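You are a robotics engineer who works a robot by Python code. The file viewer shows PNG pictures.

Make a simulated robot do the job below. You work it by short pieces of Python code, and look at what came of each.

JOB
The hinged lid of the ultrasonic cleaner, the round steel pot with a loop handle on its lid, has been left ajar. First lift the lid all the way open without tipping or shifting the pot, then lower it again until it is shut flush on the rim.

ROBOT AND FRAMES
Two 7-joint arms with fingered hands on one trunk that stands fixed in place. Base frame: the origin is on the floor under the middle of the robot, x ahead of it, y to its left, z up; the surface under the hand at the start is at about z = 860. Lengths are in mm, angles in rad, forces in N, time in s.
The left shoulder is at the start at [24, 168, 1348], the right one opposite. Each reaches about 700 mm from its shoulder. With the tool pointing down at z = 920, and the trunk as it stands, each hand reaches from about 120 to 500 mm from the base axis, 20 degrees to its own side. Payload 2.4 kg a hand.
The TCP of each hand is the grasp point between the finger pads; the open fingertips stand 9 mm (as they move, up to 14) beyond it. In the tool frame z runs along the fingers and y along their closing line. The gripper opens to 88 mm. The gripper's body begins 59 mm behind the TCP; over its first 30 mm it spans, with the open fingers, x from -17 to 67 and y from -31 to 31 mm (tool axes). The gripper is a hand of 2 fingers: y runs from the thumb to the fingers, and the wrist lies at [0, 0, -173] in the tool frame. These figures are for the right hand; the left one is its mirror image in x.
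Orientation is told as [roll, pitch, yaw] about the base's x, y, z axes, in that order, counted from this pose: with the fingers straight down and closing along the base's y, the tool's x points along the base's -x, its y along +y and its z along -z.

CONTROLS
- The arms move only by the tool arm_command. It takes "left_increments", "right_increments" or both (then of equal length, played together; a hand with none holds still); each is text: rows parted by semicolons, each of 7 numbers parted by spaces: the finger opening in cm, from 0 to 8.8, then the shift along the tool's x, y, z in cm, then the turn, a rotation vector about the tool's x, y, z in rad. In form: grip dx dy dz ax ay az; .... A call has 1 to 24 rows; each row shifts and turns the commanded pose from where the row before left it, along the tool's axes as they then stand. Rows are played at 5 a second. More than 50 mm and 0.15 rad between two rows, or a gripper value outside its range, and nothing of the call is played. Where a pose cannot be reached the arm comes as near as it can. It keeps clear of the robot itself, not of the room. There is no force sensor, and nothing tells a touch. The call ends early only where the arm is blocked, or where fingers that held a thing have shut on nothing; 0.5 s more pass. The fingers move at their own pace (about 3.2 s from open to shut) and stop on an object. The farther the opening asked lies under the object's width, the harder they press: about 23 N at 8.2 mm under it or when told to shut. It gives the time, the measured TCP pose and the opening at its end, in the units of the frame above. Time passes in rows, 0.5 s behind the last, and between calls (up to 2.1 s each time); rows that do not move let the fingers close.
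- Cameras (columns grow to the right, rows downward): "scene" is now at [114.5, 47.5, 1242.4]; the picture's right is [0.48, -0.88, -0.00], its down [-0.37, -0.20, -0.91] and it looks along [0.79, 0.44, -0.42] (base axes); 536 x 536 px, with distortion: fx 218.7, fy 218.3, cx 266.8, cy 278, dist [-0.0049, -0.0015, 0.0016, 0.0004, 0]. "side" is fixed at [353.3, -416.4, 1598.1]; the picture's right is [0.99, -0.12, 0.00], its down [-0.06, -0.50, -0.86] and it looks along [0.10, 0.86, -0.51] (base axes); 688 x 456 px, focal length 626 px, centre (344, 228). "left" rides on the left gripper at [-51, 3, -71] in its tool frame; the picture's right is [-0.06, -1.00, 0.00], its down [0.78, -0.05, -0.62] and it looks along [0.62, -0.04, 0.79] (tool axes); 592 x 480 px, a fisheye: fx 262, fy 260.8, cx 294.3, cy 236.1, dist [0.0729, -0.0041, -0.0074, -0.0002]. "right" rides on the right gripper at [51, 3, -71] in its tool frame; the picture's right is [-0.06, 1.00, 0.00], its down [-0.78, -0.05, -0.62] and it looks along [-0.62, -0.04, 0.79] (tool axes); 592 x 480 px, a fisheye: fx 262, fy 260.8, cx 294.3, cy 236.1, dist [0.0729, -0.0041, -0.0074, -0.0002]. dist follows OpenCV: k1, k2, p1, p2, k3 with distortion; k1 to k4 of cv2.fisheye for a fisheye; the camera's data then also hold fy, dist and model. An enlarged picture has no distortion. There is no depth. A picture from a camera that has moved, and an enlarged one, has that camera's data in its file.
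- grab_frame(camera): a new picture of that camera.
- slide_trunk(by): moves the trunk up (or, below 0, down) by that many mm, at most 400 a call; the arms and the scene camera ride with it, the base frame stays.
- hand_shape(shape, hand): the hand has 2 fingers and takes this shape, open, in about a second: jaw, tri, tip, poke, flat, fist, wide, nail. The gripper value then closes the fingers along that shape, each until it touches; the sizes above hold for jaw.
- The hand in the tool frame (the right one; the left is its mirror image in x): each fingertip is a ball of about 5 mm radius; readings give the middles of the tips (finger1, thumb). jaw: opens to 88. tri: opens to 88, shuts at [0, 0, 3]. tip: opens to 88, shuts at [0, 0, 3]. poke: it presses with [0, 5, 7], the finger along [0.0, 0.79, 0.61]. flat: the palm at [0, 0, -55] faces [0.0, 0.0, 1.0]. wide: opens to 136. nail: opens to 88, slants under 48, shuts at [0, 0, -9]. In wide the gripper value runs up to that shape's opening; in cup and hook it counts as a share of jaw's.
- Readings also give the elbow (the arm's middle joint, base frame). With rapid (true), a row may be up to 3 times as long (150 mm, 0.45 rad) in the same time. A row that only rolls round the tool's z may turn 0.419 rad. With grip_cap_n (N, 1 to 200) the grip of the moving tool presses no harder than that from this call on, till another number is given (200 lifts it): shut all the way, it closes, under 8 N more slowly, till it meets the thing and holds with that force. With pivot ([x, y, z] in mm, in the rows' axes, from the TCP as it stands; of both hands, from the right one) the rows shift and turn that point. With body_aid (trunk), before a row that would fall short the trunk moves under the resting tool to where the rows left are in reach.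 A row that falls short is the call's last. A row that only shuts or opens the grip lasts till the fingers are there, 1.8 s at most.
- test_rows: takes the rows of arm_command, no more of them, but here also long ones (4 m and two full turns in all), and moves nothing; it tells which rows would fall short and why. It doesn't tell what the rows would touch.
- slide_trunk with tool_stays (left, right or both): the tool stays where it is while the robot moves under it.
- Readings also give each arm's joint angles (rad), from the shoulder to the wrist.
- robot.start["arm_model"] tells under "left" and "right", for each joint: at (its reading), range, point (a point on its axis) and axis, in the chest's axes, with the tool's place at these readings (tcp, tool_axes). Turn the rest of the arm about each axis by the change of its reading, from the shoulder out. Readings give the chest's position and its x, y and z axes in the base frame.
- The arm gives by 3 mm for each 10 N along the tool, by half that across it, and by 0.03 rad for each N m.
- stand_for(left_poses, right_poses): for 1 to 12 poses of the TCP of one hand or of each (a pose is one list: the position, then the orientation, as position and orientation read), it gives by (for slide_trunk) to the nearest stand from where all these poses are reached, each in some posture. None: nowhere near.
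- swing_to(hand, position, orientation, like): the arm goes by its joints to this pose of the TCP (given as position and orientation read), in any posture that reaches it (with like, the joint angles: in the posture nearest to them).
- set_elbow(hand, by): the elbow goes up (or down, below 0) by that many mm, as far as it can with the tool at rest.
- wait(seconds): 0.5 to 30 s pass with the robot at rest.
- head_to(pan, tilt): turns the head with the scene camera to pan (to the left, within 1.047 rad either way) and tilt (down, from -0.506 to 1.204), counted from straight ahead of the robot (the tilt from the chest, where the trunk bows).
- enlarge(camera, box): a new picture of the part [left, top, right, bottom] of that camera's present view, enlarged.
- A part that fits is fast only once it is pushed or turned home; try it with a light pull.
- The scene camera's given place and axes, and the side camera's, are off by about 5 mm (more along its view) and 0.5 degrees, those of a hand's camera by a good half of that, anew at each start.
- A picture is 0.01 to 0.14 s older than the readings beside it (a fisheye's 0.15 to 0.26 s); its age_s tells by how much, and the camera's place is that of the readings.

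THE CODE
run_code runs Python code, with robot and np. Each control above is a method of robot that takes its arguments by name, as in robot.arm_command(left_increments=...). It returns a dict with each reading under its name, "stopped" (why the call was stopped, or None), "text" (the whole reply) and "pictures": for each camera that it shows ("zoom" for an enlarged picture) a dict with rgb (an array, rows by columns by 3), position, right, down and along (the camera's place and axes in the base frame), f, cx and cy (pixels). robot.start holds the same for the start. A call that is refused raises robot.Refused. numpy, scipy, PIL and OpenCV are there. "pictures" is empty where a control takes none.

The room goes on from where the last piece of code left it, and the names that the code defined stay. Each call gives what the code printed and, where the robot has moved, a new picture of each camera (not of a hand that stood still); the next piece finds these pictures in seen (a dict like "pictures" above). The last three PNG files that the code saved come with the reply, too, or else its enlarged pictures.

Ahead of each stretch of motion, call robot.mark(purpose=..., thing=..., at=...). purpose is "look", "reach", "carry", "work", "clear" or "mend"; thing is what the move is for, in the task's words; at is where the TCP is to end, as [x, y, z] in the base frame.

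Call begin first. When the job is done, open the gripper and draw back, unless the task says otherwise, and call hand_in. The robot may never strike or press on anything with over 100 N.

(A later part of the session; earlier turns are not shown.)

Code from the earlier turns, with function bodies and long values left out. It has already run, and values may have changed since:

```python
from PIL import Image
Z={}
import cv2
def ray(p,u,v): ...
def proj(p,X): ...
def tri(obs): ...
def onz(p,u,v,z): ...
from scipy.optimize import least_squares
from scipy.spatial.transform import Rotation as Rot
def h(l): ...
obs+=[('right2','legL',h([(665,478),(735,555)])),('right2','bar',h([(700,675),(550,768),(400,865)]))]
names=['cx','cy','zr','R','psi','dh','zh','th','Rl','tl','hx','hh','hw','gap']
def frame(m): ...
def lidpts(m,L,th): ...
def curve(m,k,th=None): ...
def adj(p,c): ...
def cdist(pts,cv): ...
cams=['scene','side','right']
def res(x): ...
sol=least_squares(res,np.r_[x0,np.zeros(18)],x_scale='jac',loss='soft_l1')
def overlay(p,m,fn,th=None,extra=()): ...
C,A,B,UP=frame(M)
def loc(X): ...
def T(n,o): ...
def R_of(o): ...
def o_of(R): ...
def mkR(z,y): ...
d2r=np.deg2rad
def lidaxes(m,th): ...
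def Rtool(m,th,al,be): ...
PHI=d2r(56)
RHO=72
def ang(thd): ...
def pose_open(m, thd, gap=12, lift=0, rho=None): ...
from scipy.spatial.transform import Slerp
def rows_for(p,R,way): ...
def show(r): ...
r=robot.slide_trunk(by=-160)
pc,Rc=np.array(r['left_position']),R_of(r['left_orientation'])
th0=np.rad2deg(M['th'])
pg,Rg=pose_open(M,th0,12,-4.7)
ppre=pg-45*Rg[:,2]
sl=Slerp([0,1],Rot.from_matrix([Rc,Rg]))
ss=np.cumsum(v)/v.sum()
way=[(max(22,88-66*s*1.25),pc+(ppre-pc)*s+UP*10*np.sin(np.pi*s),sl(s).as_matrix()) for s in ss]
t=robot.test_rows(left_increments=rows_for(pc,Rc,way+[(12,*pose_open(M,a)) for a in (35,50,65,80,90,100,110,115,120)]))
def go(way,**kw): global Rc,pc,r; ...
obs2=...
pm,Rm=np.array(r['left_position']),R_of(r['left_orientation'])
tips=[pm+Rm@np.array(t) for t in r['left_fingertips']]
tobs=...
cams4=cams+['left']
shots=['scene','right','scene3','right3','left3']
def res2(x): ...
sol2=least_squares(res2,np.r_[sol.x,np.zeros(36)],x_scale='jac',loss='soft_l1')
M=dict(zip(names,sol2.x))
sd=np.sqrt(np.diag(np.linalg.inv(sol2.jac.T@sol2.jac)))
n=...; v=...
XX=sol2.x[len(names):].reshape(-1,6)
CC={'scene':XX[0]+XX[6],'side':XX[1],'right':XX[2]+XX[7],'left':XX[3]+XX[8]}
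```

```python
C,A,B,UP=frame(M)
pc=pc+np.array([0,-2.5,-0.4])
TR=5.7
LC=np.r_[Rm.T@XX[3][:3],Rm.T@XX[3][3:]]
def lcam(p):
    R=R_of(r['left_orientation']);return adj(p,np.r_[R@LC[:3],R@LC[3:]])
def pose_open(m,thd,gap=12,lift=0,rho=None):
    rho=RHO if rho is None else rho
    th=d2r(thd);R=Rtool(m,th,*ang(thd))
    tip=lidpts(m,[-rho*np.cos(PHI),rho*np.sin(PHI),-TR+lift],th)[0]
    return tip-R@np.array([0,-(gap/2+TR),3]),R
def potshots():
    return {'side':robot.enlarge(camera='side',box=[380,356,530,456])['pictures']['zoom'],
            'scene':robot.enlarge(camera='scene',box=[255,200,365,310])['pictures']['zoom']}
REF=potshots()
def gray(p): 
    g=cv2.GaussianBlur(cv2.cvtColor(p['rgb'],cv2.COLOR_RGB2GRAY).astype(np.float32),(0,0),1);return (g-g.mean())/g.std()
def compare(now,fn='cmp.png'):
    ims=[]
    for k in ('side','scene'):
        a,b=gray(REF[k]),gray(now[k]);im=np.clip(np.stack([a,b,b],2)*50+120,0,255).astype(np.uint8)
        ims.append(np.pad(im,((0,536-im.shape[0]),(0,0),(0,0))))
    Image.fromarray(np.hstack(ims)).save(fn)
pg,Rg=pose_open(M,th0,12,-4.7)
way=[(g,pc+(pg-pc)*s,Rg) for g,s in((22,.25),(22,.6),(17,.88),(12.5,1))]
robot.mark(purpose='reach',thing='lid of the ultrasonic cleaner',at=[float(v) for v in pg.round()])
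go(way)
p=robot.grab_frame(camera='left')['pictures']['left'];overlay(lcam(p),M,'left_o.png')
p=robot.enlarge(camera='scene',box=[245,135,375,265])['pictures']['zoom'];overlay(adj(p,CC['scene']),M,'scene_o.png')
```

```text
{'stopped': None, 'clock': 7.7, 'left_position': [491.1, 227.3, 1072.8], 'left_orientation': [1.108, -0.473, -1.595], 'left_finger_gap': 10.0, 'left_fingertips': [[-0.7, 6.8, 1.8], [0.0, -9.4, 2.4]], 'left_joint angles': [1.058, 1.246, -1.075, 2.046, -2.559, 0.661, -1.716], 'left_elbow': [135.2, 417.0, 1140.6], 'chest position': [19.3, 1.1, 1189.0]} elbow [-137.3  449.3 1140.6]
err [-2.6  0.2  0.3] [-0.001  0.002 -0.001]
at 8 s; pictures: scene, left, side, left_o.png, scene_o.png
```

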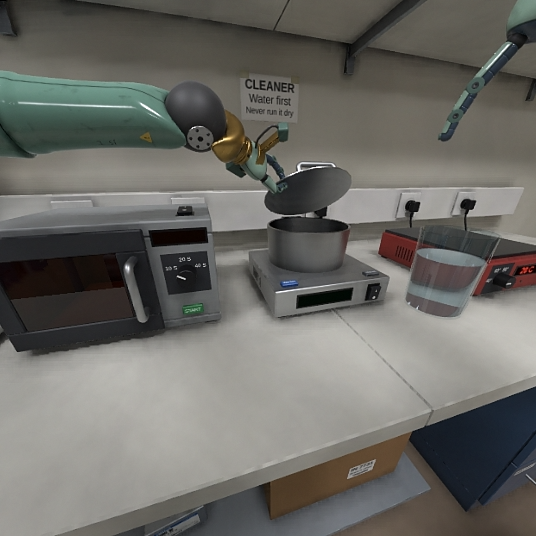

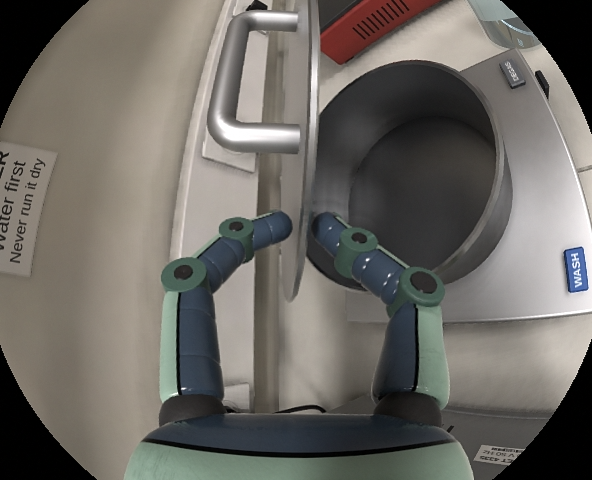

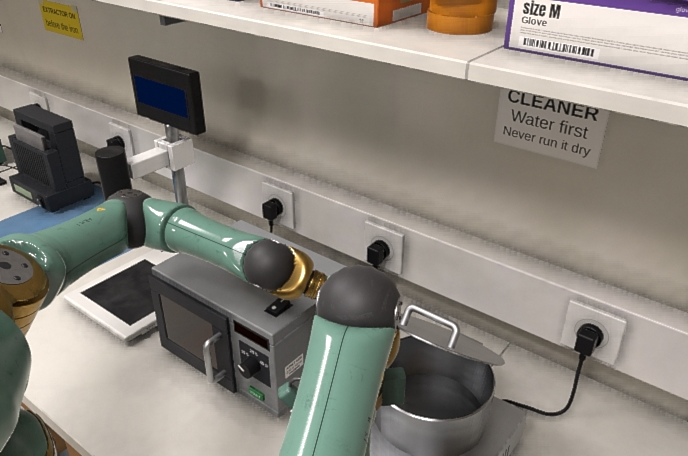

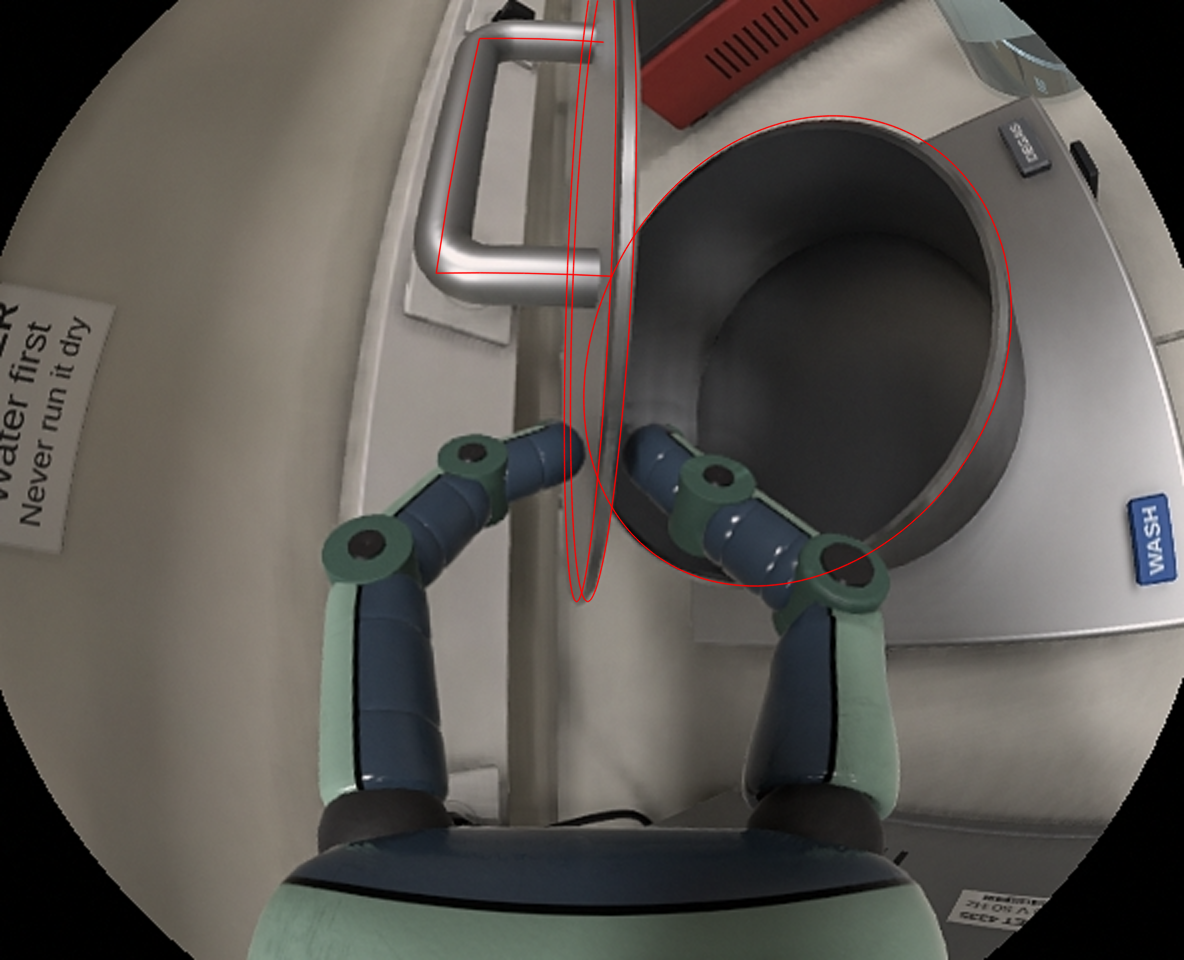

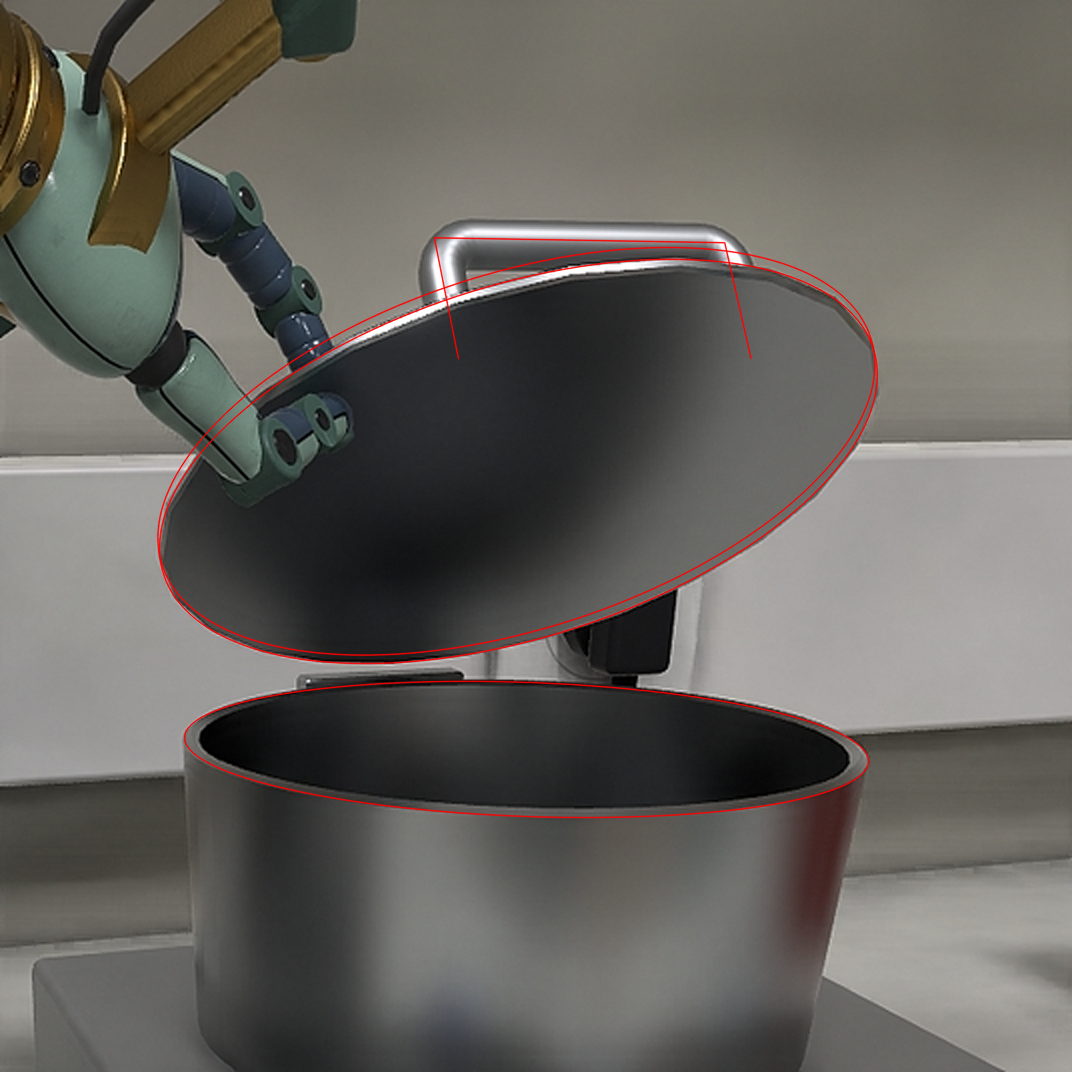

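```python
G=12.5
def pose_open(m,thd,lift=0,rho=None):
    rho=RHO if rho is None else rho
    th=d2r(thd);R=Rtool(m,th,*ang(thd))
    tip=lidpts(m,[-rho*np.cos(PHI),rho*np.sin(PHI),-TR+lift],th)[0]
    return tip-R@np.array([0,-9.6,2.4]),R
def views(thd):
    global PL,PS
    PL=robot.grab_frame(camera='left')['pictures']['left'];overlay(lcam(PL),M,'left_o.png',d2r(thd))
    PS=robot.enlarge(camera='scene',box=[235,125,375,265])['pictures']['zoom'];overlay(adj(PS,CC['scene']),M,'scene_o.png',d2r(thd))
    compare(potshots())
way=[(G,*pose_open(M,a)) for a in (35,37,40,44,48,52,56,60,63,65)]
robot.mark(purpose='work',thing='lid of the ultrasonic cleaner',at=[float(v) for v in pose_open(M,100)[0].round()])
go(way);views(65)
```

```text
{'stopped': None, 'clock': 10.1, 'left_position': [532.0, 267.2, 1119.2], 'left_orientation': [0.876, -0.95, -1.5], 'left_finger_gap': 11.5, 'left_fingertips': [[-0.5, 10.9, 3.7], [0.5, -11.0, 3.3]], 'left_joint angles': [1.257, 1.216, -1.096, 1.632, -1.415, 0.531, -2.37], 'left_elbow': [146.1, 415.0, 1155.3], 'chest position': [19.3, 1.2, 1188.9]} elbow [-131.   440.2 1155.3]
err [-0.3  0.4  0.2] [ 0.002  0.001 -0.002]
at 10 s; pictures: scene, left, side, left_o.png, scene_o.png, cmp.png
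```

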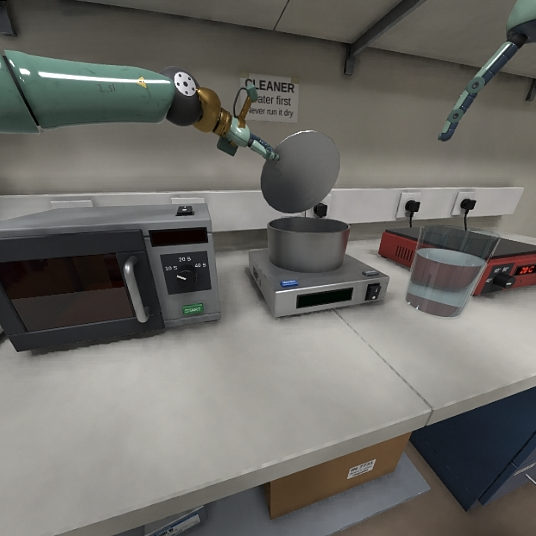

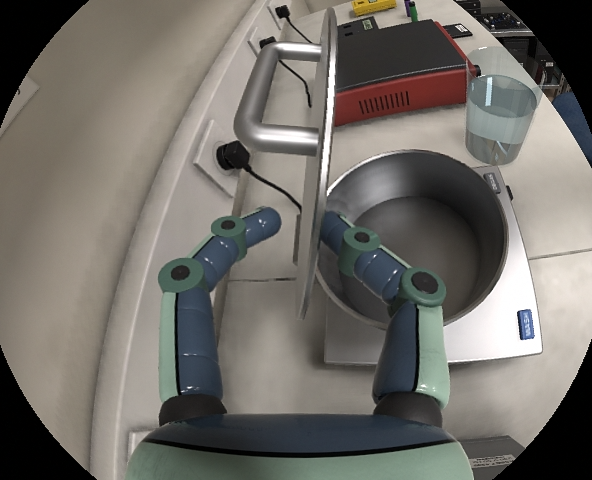

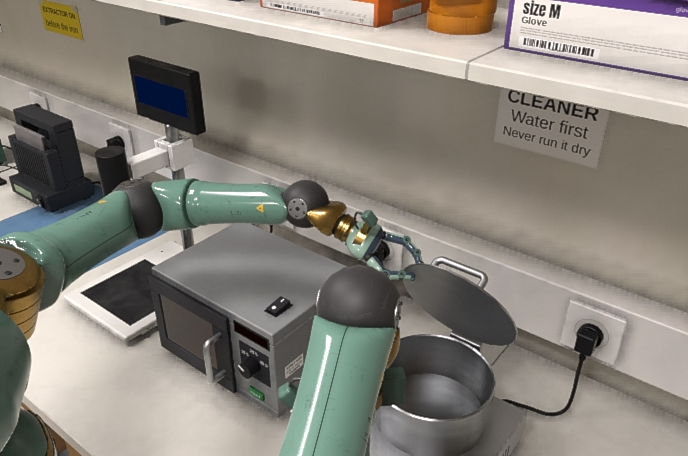

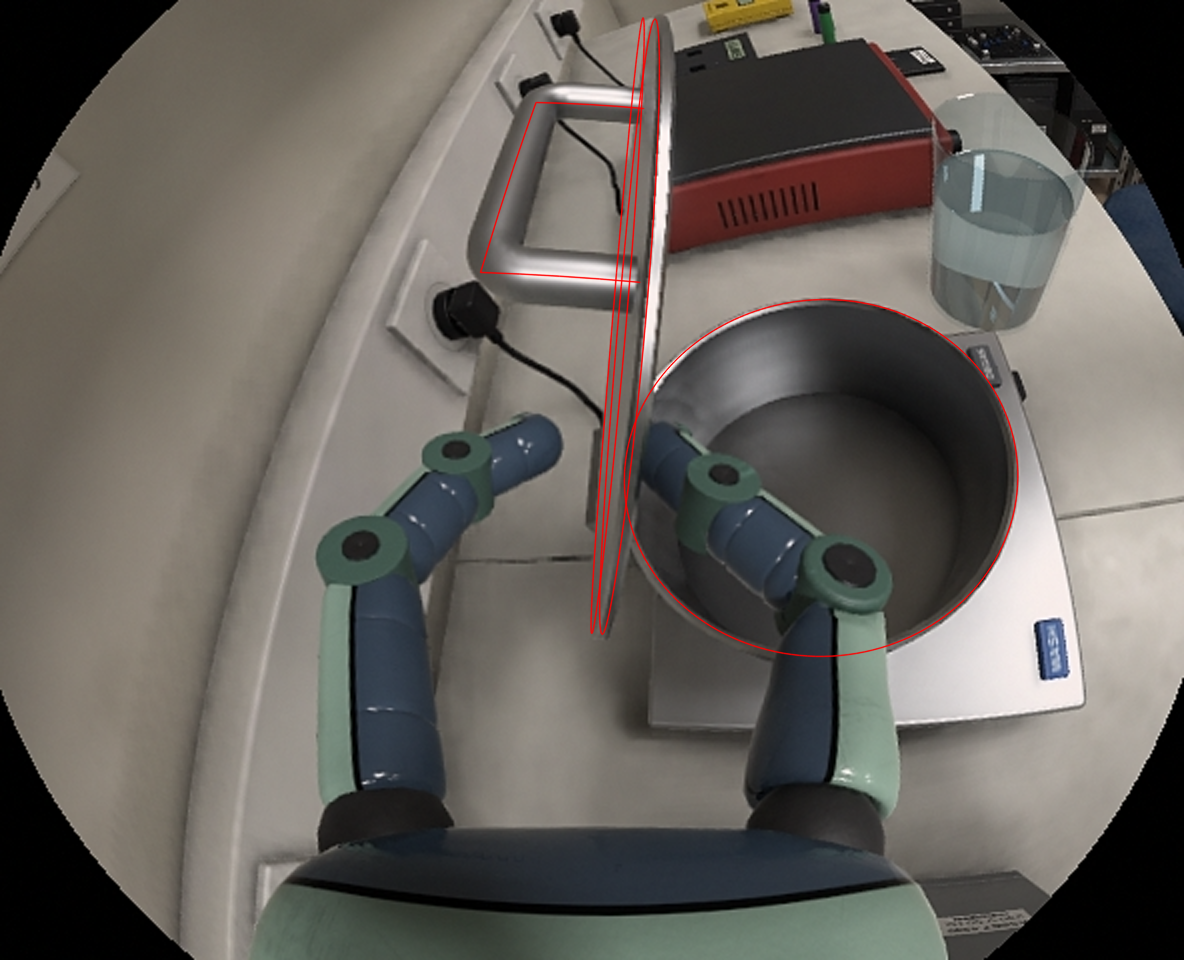

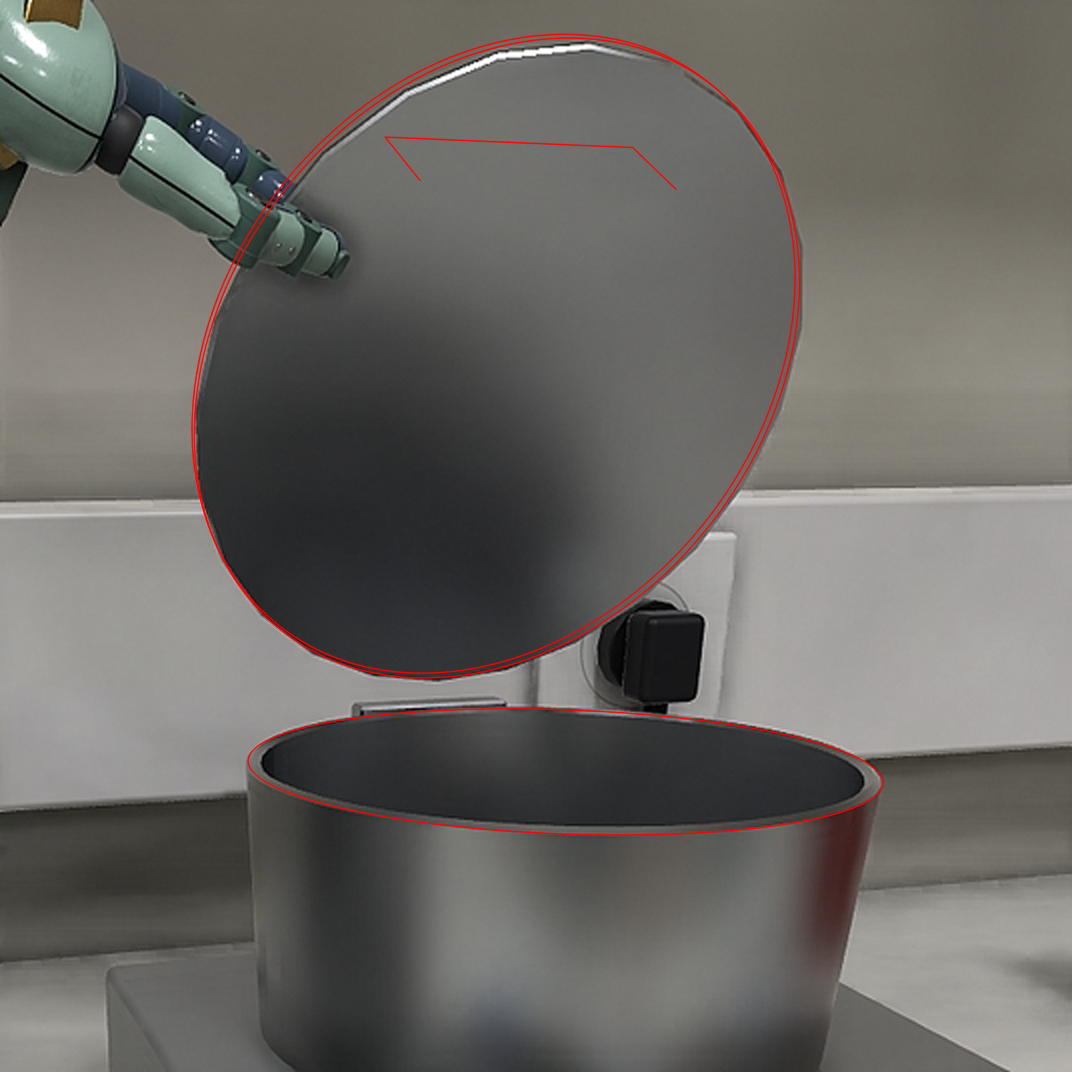

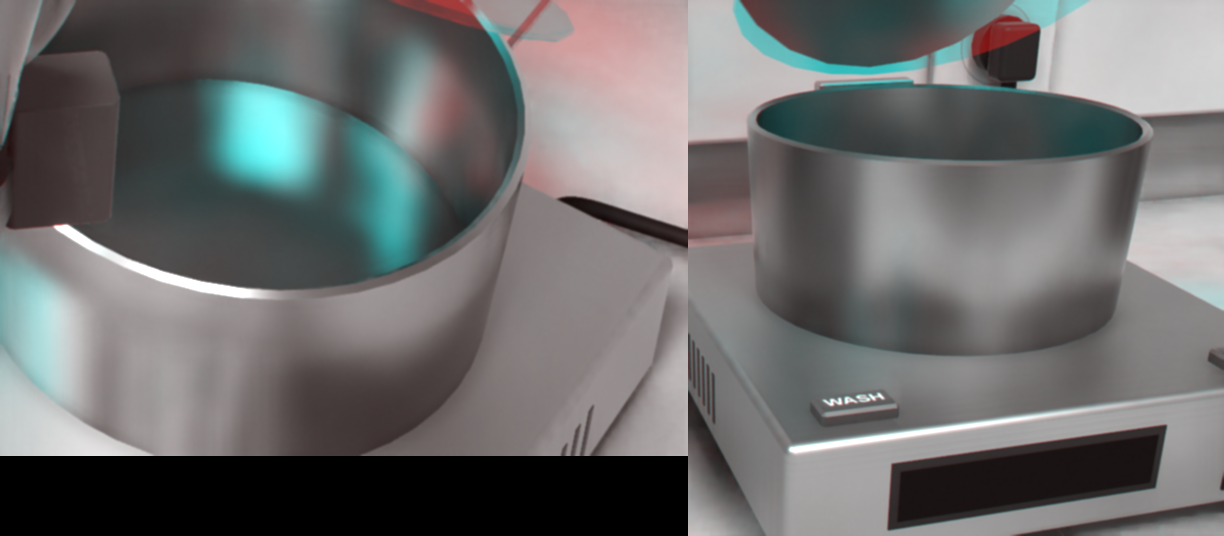

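```python
from scipy.ndimage import map_coordinates
def lid_angle(p,guess,phis,span=8):
    g=cv2.GaussianBlur(p['rgb'].astype(np.float32),(0,0),1.0);best=[]
    ths=np.arange(guess-span,guess+span,.1);ph=d2r(np.array(phis,float));rad=M['Rl']-.5
    for t in ths:
        f=lambda q:proj(p,lidpts(M,np.stack([-rad*np.cos(q),rad*np.sin(q),0*q+1],1),d2r(t)))
        u=f(ph);d=f(ph+.01)-u;n=np.stack([-d[:,1],d[:,0]],1);n/=np.linalg.norm(n,axis=1)[:,None]
        e=0
        for c in range(3):
            a=map_coordinates(g[:,:,c],(u+n).T[::-1],order=1,mode='nearest');b=map_coordinates(g[:,:,c],(u-n).T[::-1],order=1,mode='nearest');e=e+(a-b)**2
        best.append(np.mean(e**.25))
    return round(float(ths[np.argmax(best)]),1)
def shift(a,b,box):
    x0,y0,x1,y1=box;m=24
    s=cv2.matchTemplate(gray(b)[y0-m:y1+m,x0:x1],gray(a)[y0:y1,x0:x1],cv2.TM_CCOEFF_NORMED)[:,0];i=int(np.clip(s.argmax(),1,len(s)-2))
    return round(float(i-m+.5*(s[i-1]-s[i+1])/(s[i-1]-2*s[i]+s[i+1])),2)
def measure(guess):
    now=potshots()
    a=lid_angle(adj(robot.enlarge(camera='scene',box=[235,115,355,235])['pictures']['zoom'],CC['scene']),guess,np.arange(-110,-20,2))
    b=lid_angle(adj(robot.enlarge(camera='side',box=[380,215,590,355])['pictures']['zoom'],CC['side']),guess,np.arange(-100,20,2))
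    return a,b,shift(REF['side'],now['side'],(180,275,330,315)),shift(REF['scene'],now['scene'],(220,145,380,180))
print(65,measure(64))
def pose_open(m,thd,lift=0,rho=None):
    rho=RHO if rho is None else rho
    th=d2r(thd);R=Rtool(m,th,*ang(thd))
    tip=lidpts(m,[-rho*np.cos(PHI),rho*np.sin(PHI),-TR+lift],th)[0]
    return tip-R@np.array([0,-12,3]),R
print(robot.test_rows(left_increments=rows_for(pc,Rc,[(G,*pose_open(M,a)) for a in range(68,121,4)]))['text'])
LOG=[]
def step(angs):
    go([(G,*pose_open(M,a)) for a in angs]);m=measure(angs[-1]);LOG.append((angs[-1],*m));print('==',LOG[-1]);return m
m=step([66,69,73,77,80,82])
```

```text
65 (62.8, 64.4, -0.03, -0.7)
every row is in reach
left fingertips at the last pose, as now bent (base frame): [[624.0, 367.0, 1107.0], [616.0, 349.0, 1117.0]]
{'stopped': None, 'clock': 11.7, 'left_position': [558.4, 297.8, 1131.0], 'left_orientation': [0.528, -1.209, -1.166], 'left_finger_gap': 10.9, 'left_fingertips': [[-0.5, 10.9, 3.7], [0.5, -11.0, 3.3]], 'left_joint angles': [1.22, 1.098, -0.956, 1.314, -1.054, 0.682, -2.55], 'left_elbow': [171.7, 399.1, 1146.7], 'chest position': [19.4, 1.1, 1188.9]} elbow [-124.1  410.8 1146.7]
err [-1.6  1.1  0.3] [-0.001  0.001 -0.002]
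== (82, 80.8, 81.8, -0.04, -0.47)
at 12 s; pictures: scene, left, side, 121_zoom.png, 122_zoom.png, 123_zoom.png
```

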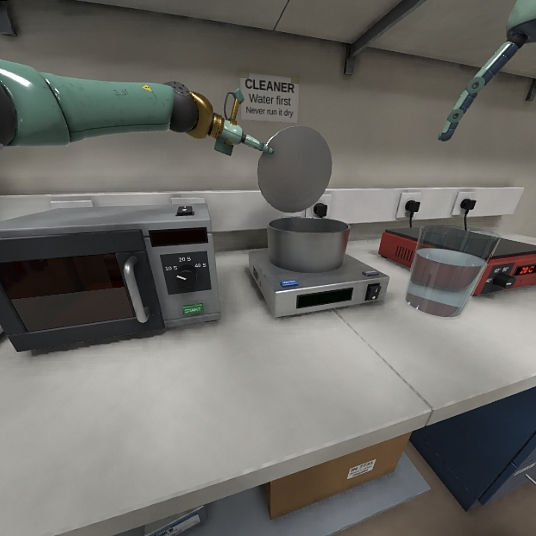

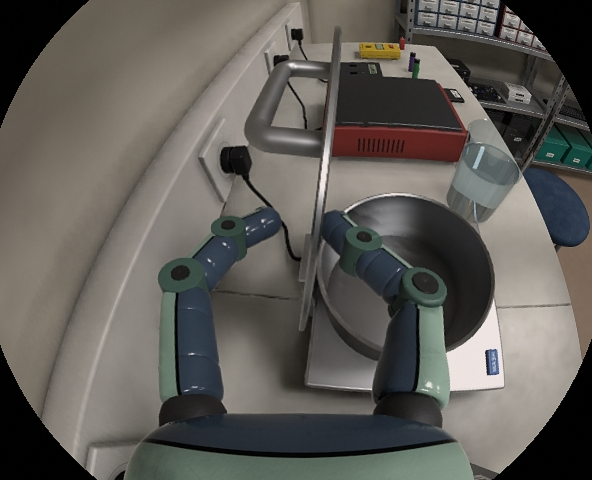

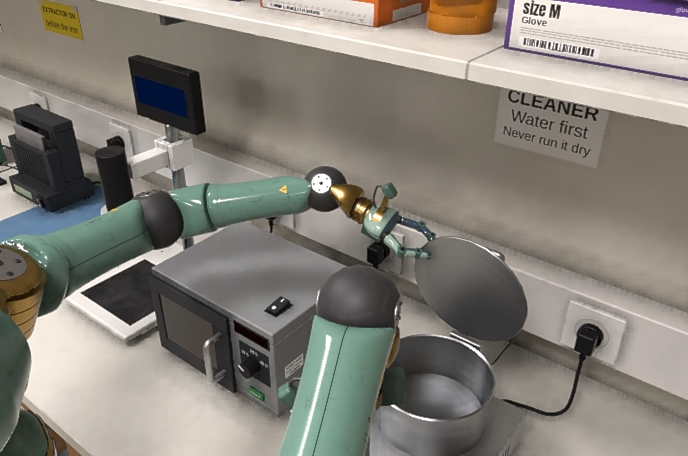

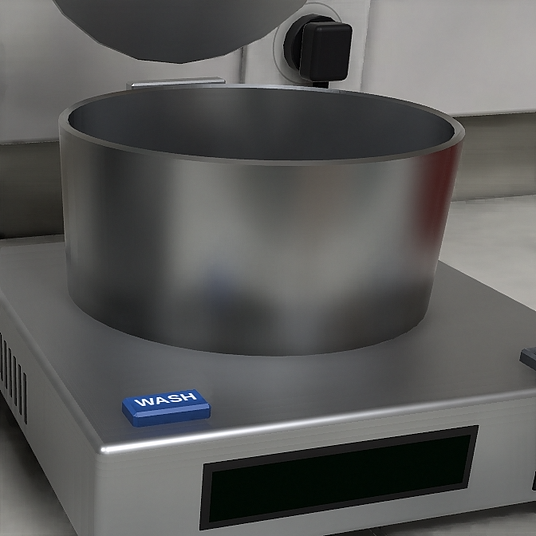

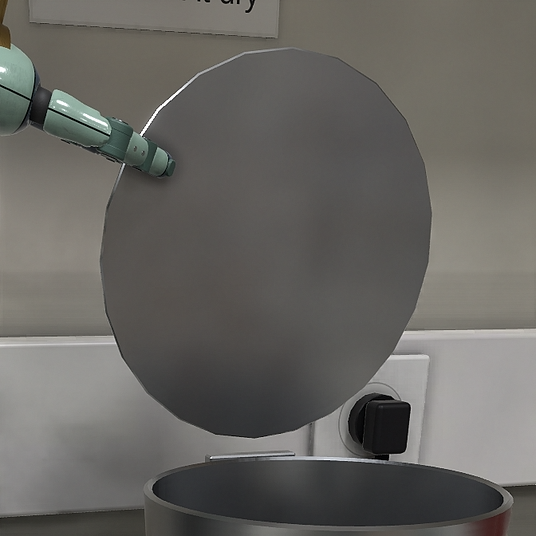

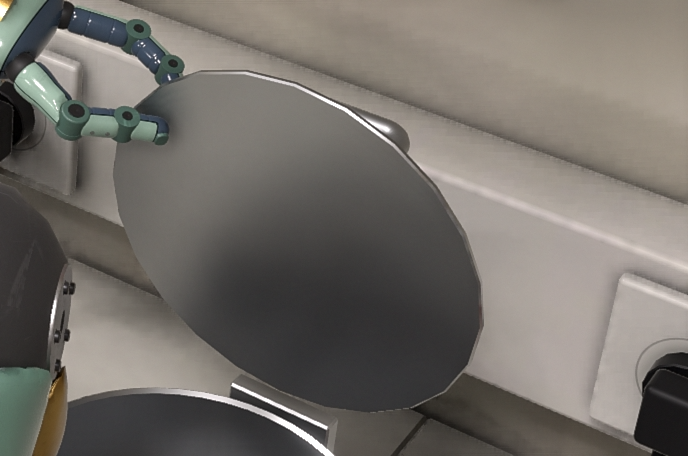

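```python
a=82
while a<115:
    prev=LOG[-1];a+=3;m=step([a])
    adv=((m[0]-prev[1]),(m[1]-prev[2]))
    if r['stopped'] or abs(m[2])>0.8 or np.mean(adv)<2.1 or max(adv)>4.5 or r['left_elbow'][2]<1110: break
views(a)
```

```text
{'stopped': None, 'clock': 12.3, 'left_position': [564.3, 302.4, 1130.3], 'left_orientation': [0.413, -1.241, -1.043], 'left_finger_gap': 12.2, 'left_fingertips': [[-0.5, 10.9, 3.7], [0.5, -11.0, 3.3]], 'left_joint angles': [1.225, 1.075, -0.944, 1.26, -1.03, 0.703, -2.545], 'left_elbow': [176.3, 398.4, 1145.3], 'chest position': [19.5, 1.1, 1188.9]} elbow [-121.4  407.1 1145.3]
err [-0.6  0.6 -1. ] [0.003 0.002 0.004]
== (85, 83.9, 85.0, -0.04, -0.62)
{'stopped': None, 'clock': 12.8, 'left_position': [568.2, 307.5, 1132.9], 'left_orientation': [0.271, -1.274, -0.904], 'left_finger_gap': 12.2, 'left_fingertips': [[-0.5, 10.9, 3.7], [-0.7, -12.1, 2.8]], 'left_joint angles': [1.225, 1.056, -0.929, 1.211, -0.993, 0.726, -2.546], 'left_elbow': [182.6, 387.9, 1144.1], 'chest position': [18.6, 1.2, 1187.6]} elbow [-124.3  395.2 1144.1]
err [-1.6  0.6  1.3] [ 0.001  0.001 -0.002]
== (88, 86.1, 87.2, -0.04, -0.72)
{'stopped': None, 'clock': 13.4, 'left_position': [573.0, 311.9, 1132.2], 'left_orientation': [0.111, -1.293, -0.734], 'left_finger_gap': 12.1, 'left_fingertips': [[-0.5, 10.9, 3.7], [-0.7, -12.1, 2.8]], 'left_joint angles': [1.232, 1.033, -0.918, 1.157, -0.972, 0.749, -2.539], 'left_elbow': [184.3, 387.5, 1142.7], 'chest position': [18.7, 1.2, 1187.6]} elbow [-123.4  393.7 1142.7]
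err [-1.6 -0.1  0.7] [ 0.006  0.002 -0.   ]
== (91, 89.0, 90.0, -0.03, -0.69)
{'stopped': None, 'clock': 14.1, 'left_position': [577.7, 316.5, 1132.4], 'left_orientation': [-0.074, -1.312, -0.535], 'left_finger_gap': 12.9, 'left_fingertips': [[-0.5, 10.9, 3.7], [-0.2, -14.3, 4.2]], 'left_joint angles': [1.232, 1.014, -0.911, 1.117, -0.956, 0.747, -2.52], 'left_elbow': [188.0, 385.5, 1142.3], 'chest position': [17.4, 0.3, 1188.1]} elbow [-122.2  389.7 1142.3]
err [-1.7 -0.7  1.4] [ 0.002 -0.003 -0.003]
== (94, 90.4, 90.6, -0.04, -0.13)
at 14 s; pictures: scene, left, side, left_o.png, scene_o.png, cmp.png
```

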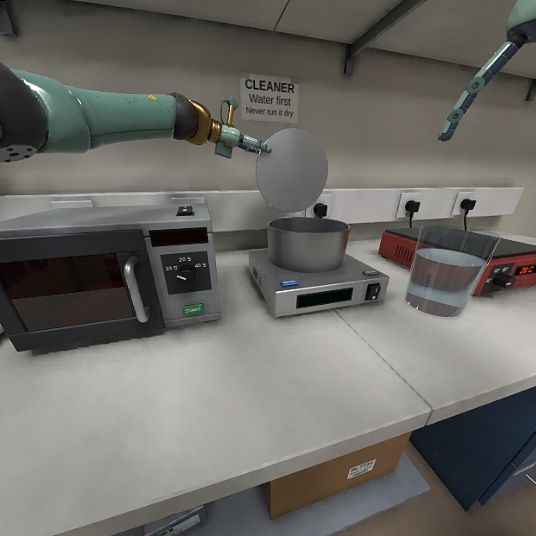

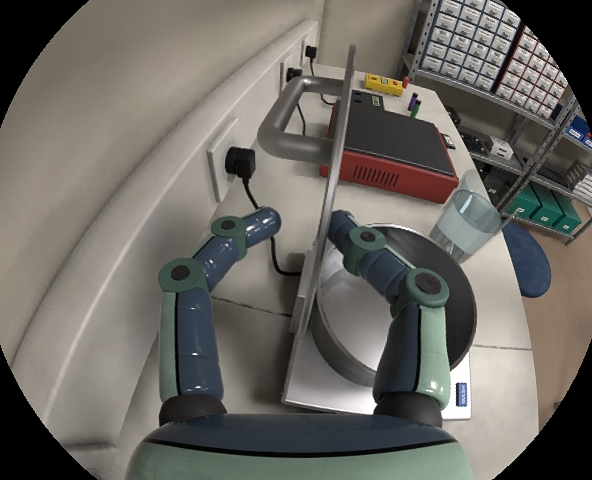

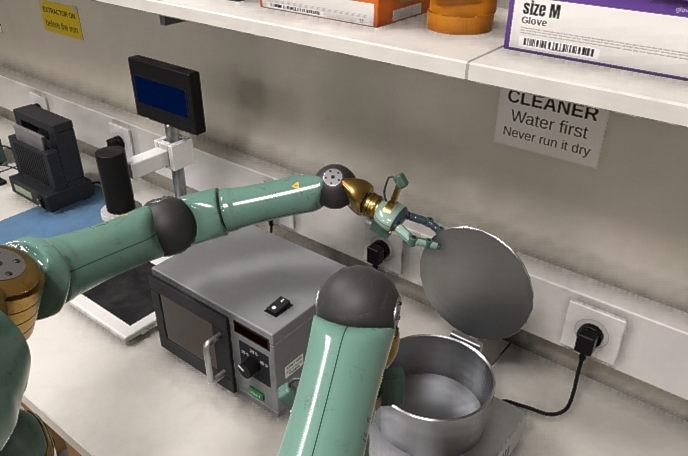

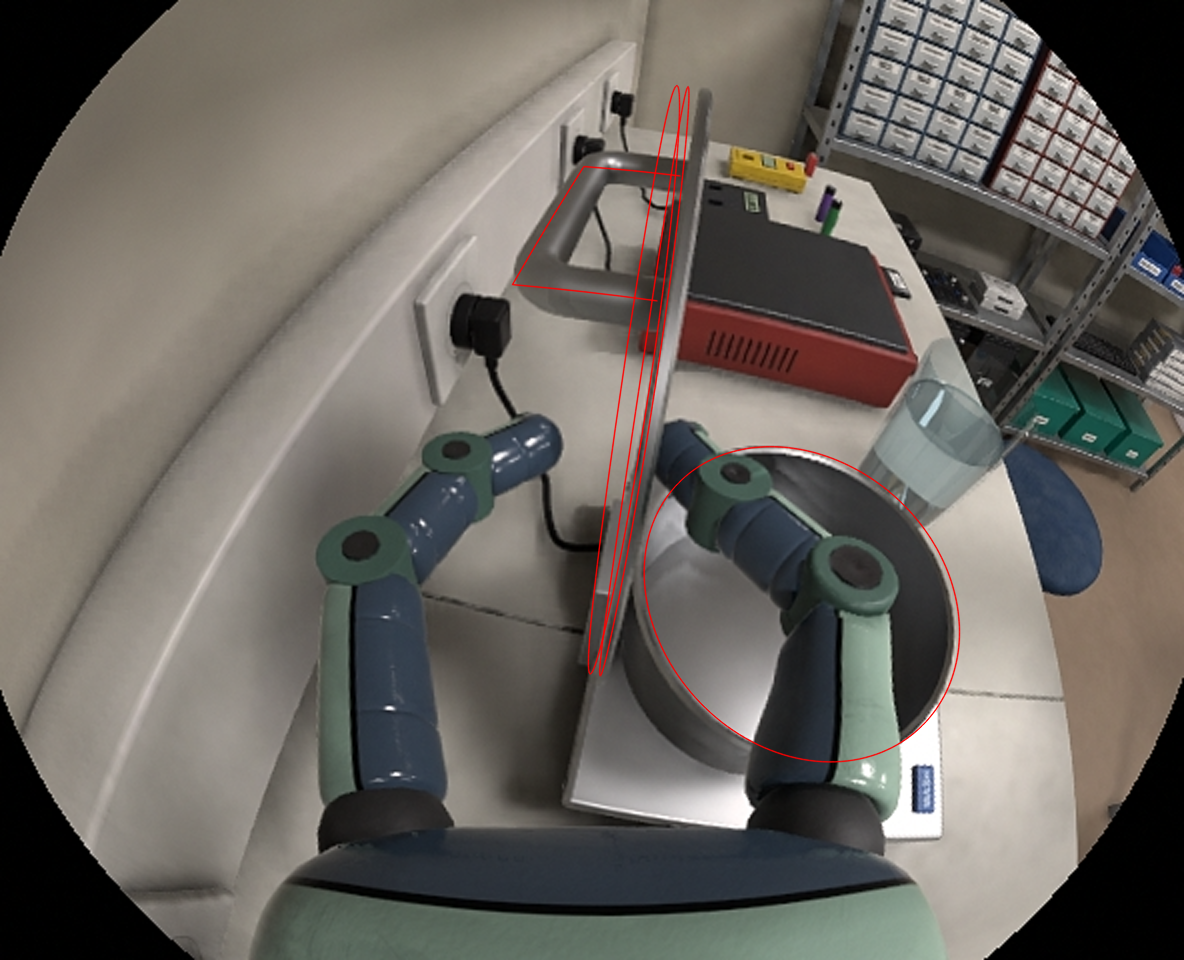

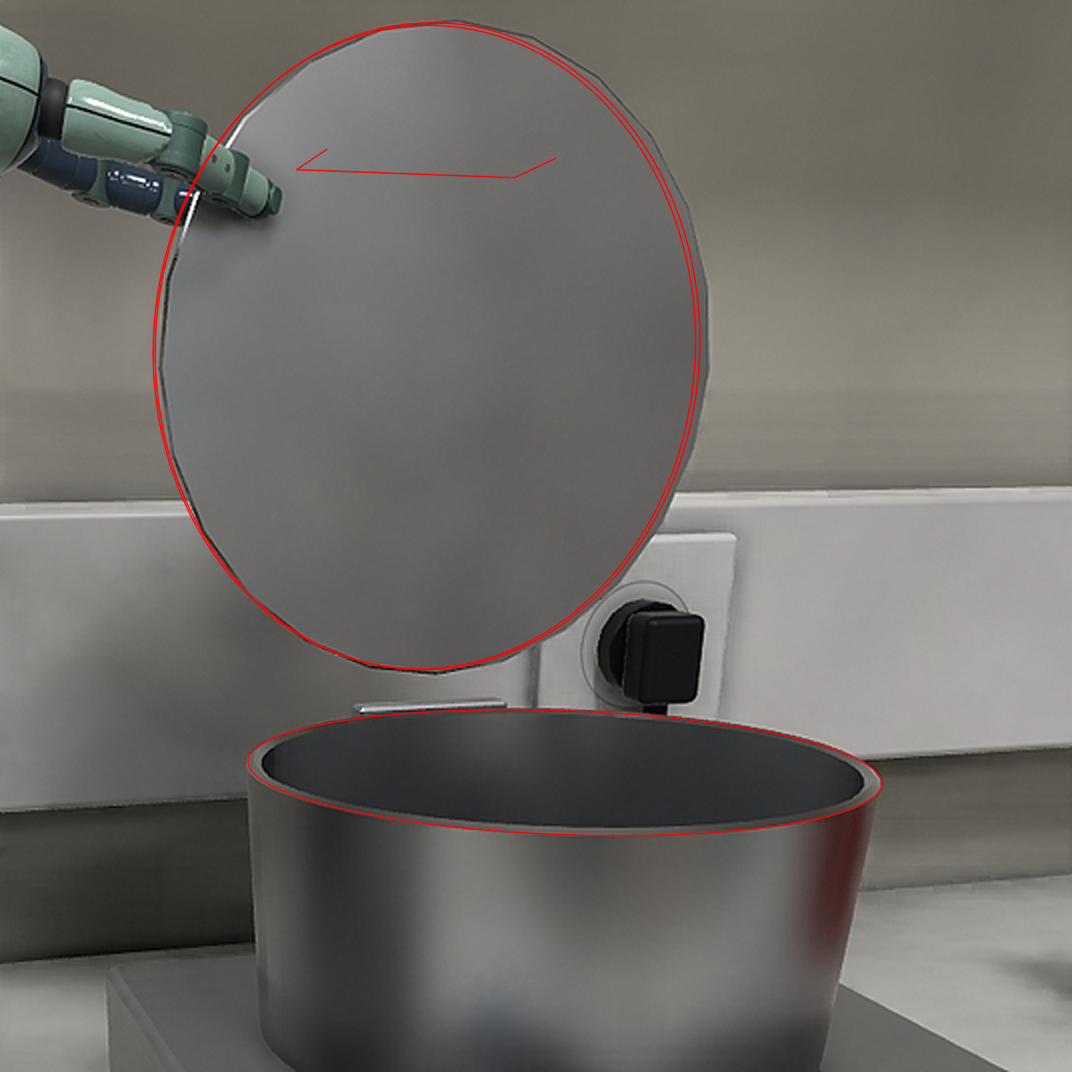

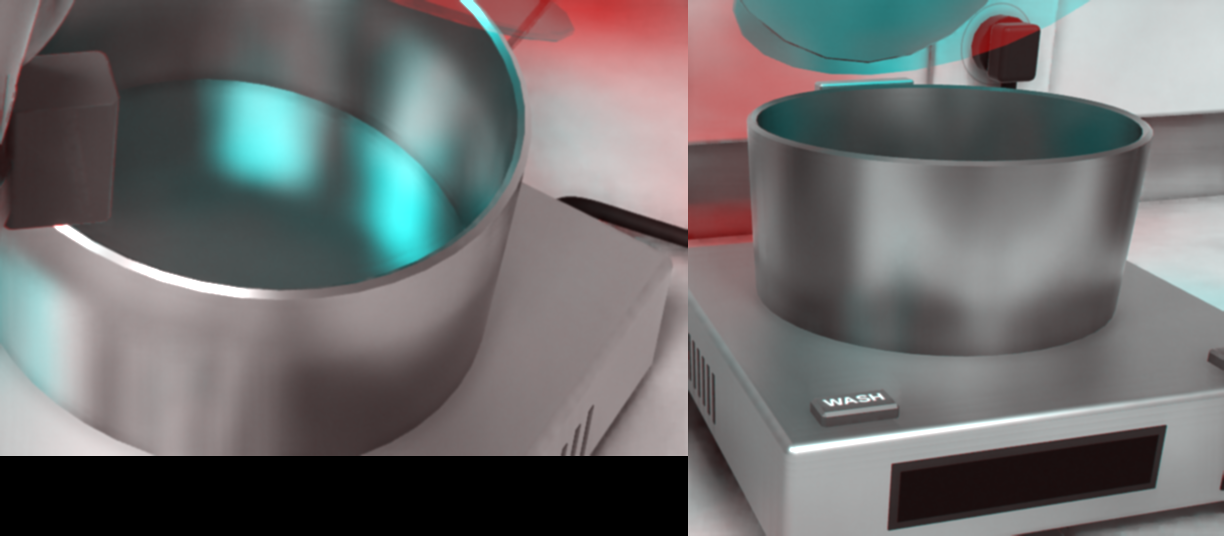

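```python
b0=robot.enlarge(camera='side',box=[400,205,560,311])['pictures']['zoom']
m=step([95.4])
b1=robot.enlarge(camera='side',box=[400,205,560,311])['pictures']['zoom']
x,y=gray(b0),gray(b1);Image.fromarray(np.clip(np.stack([x,y,y],2)*50+120,0,255).astype(np.uint8)).resize((1376,912)).save('lidcmp.png')
compare(potshots())
```

```text
{'stopped': None, 'clock': 14.8, 'left_position': [579.3, 318.5, 1131.6], 'left_orientation': [-0.16, -1.309, -0.445], 'left_finger_gap': 13.8, 'left_fingertips': [[-0.5, 10.9, 3.7], [0.4, -15.7, 3.9]], 'left_joint angles': [1.241, 1.002, -0.911, 1.089, -0.951, 0.759, -2.512], 'left_elbow': [191.7, 381.9, 1142.4], 'chest position': [17.0, 0.9, 1189.1]} elbow [-122.1  384.5 1142.4]
err [-2.3 -1.1  1. ] [ 0.005  0.001 -0.008]
== (95.4, 90.3, 90.6, -0.05, 0.38)
at 15 s; pictures: scene, left, side, lidcmp.png, cmp.png
```

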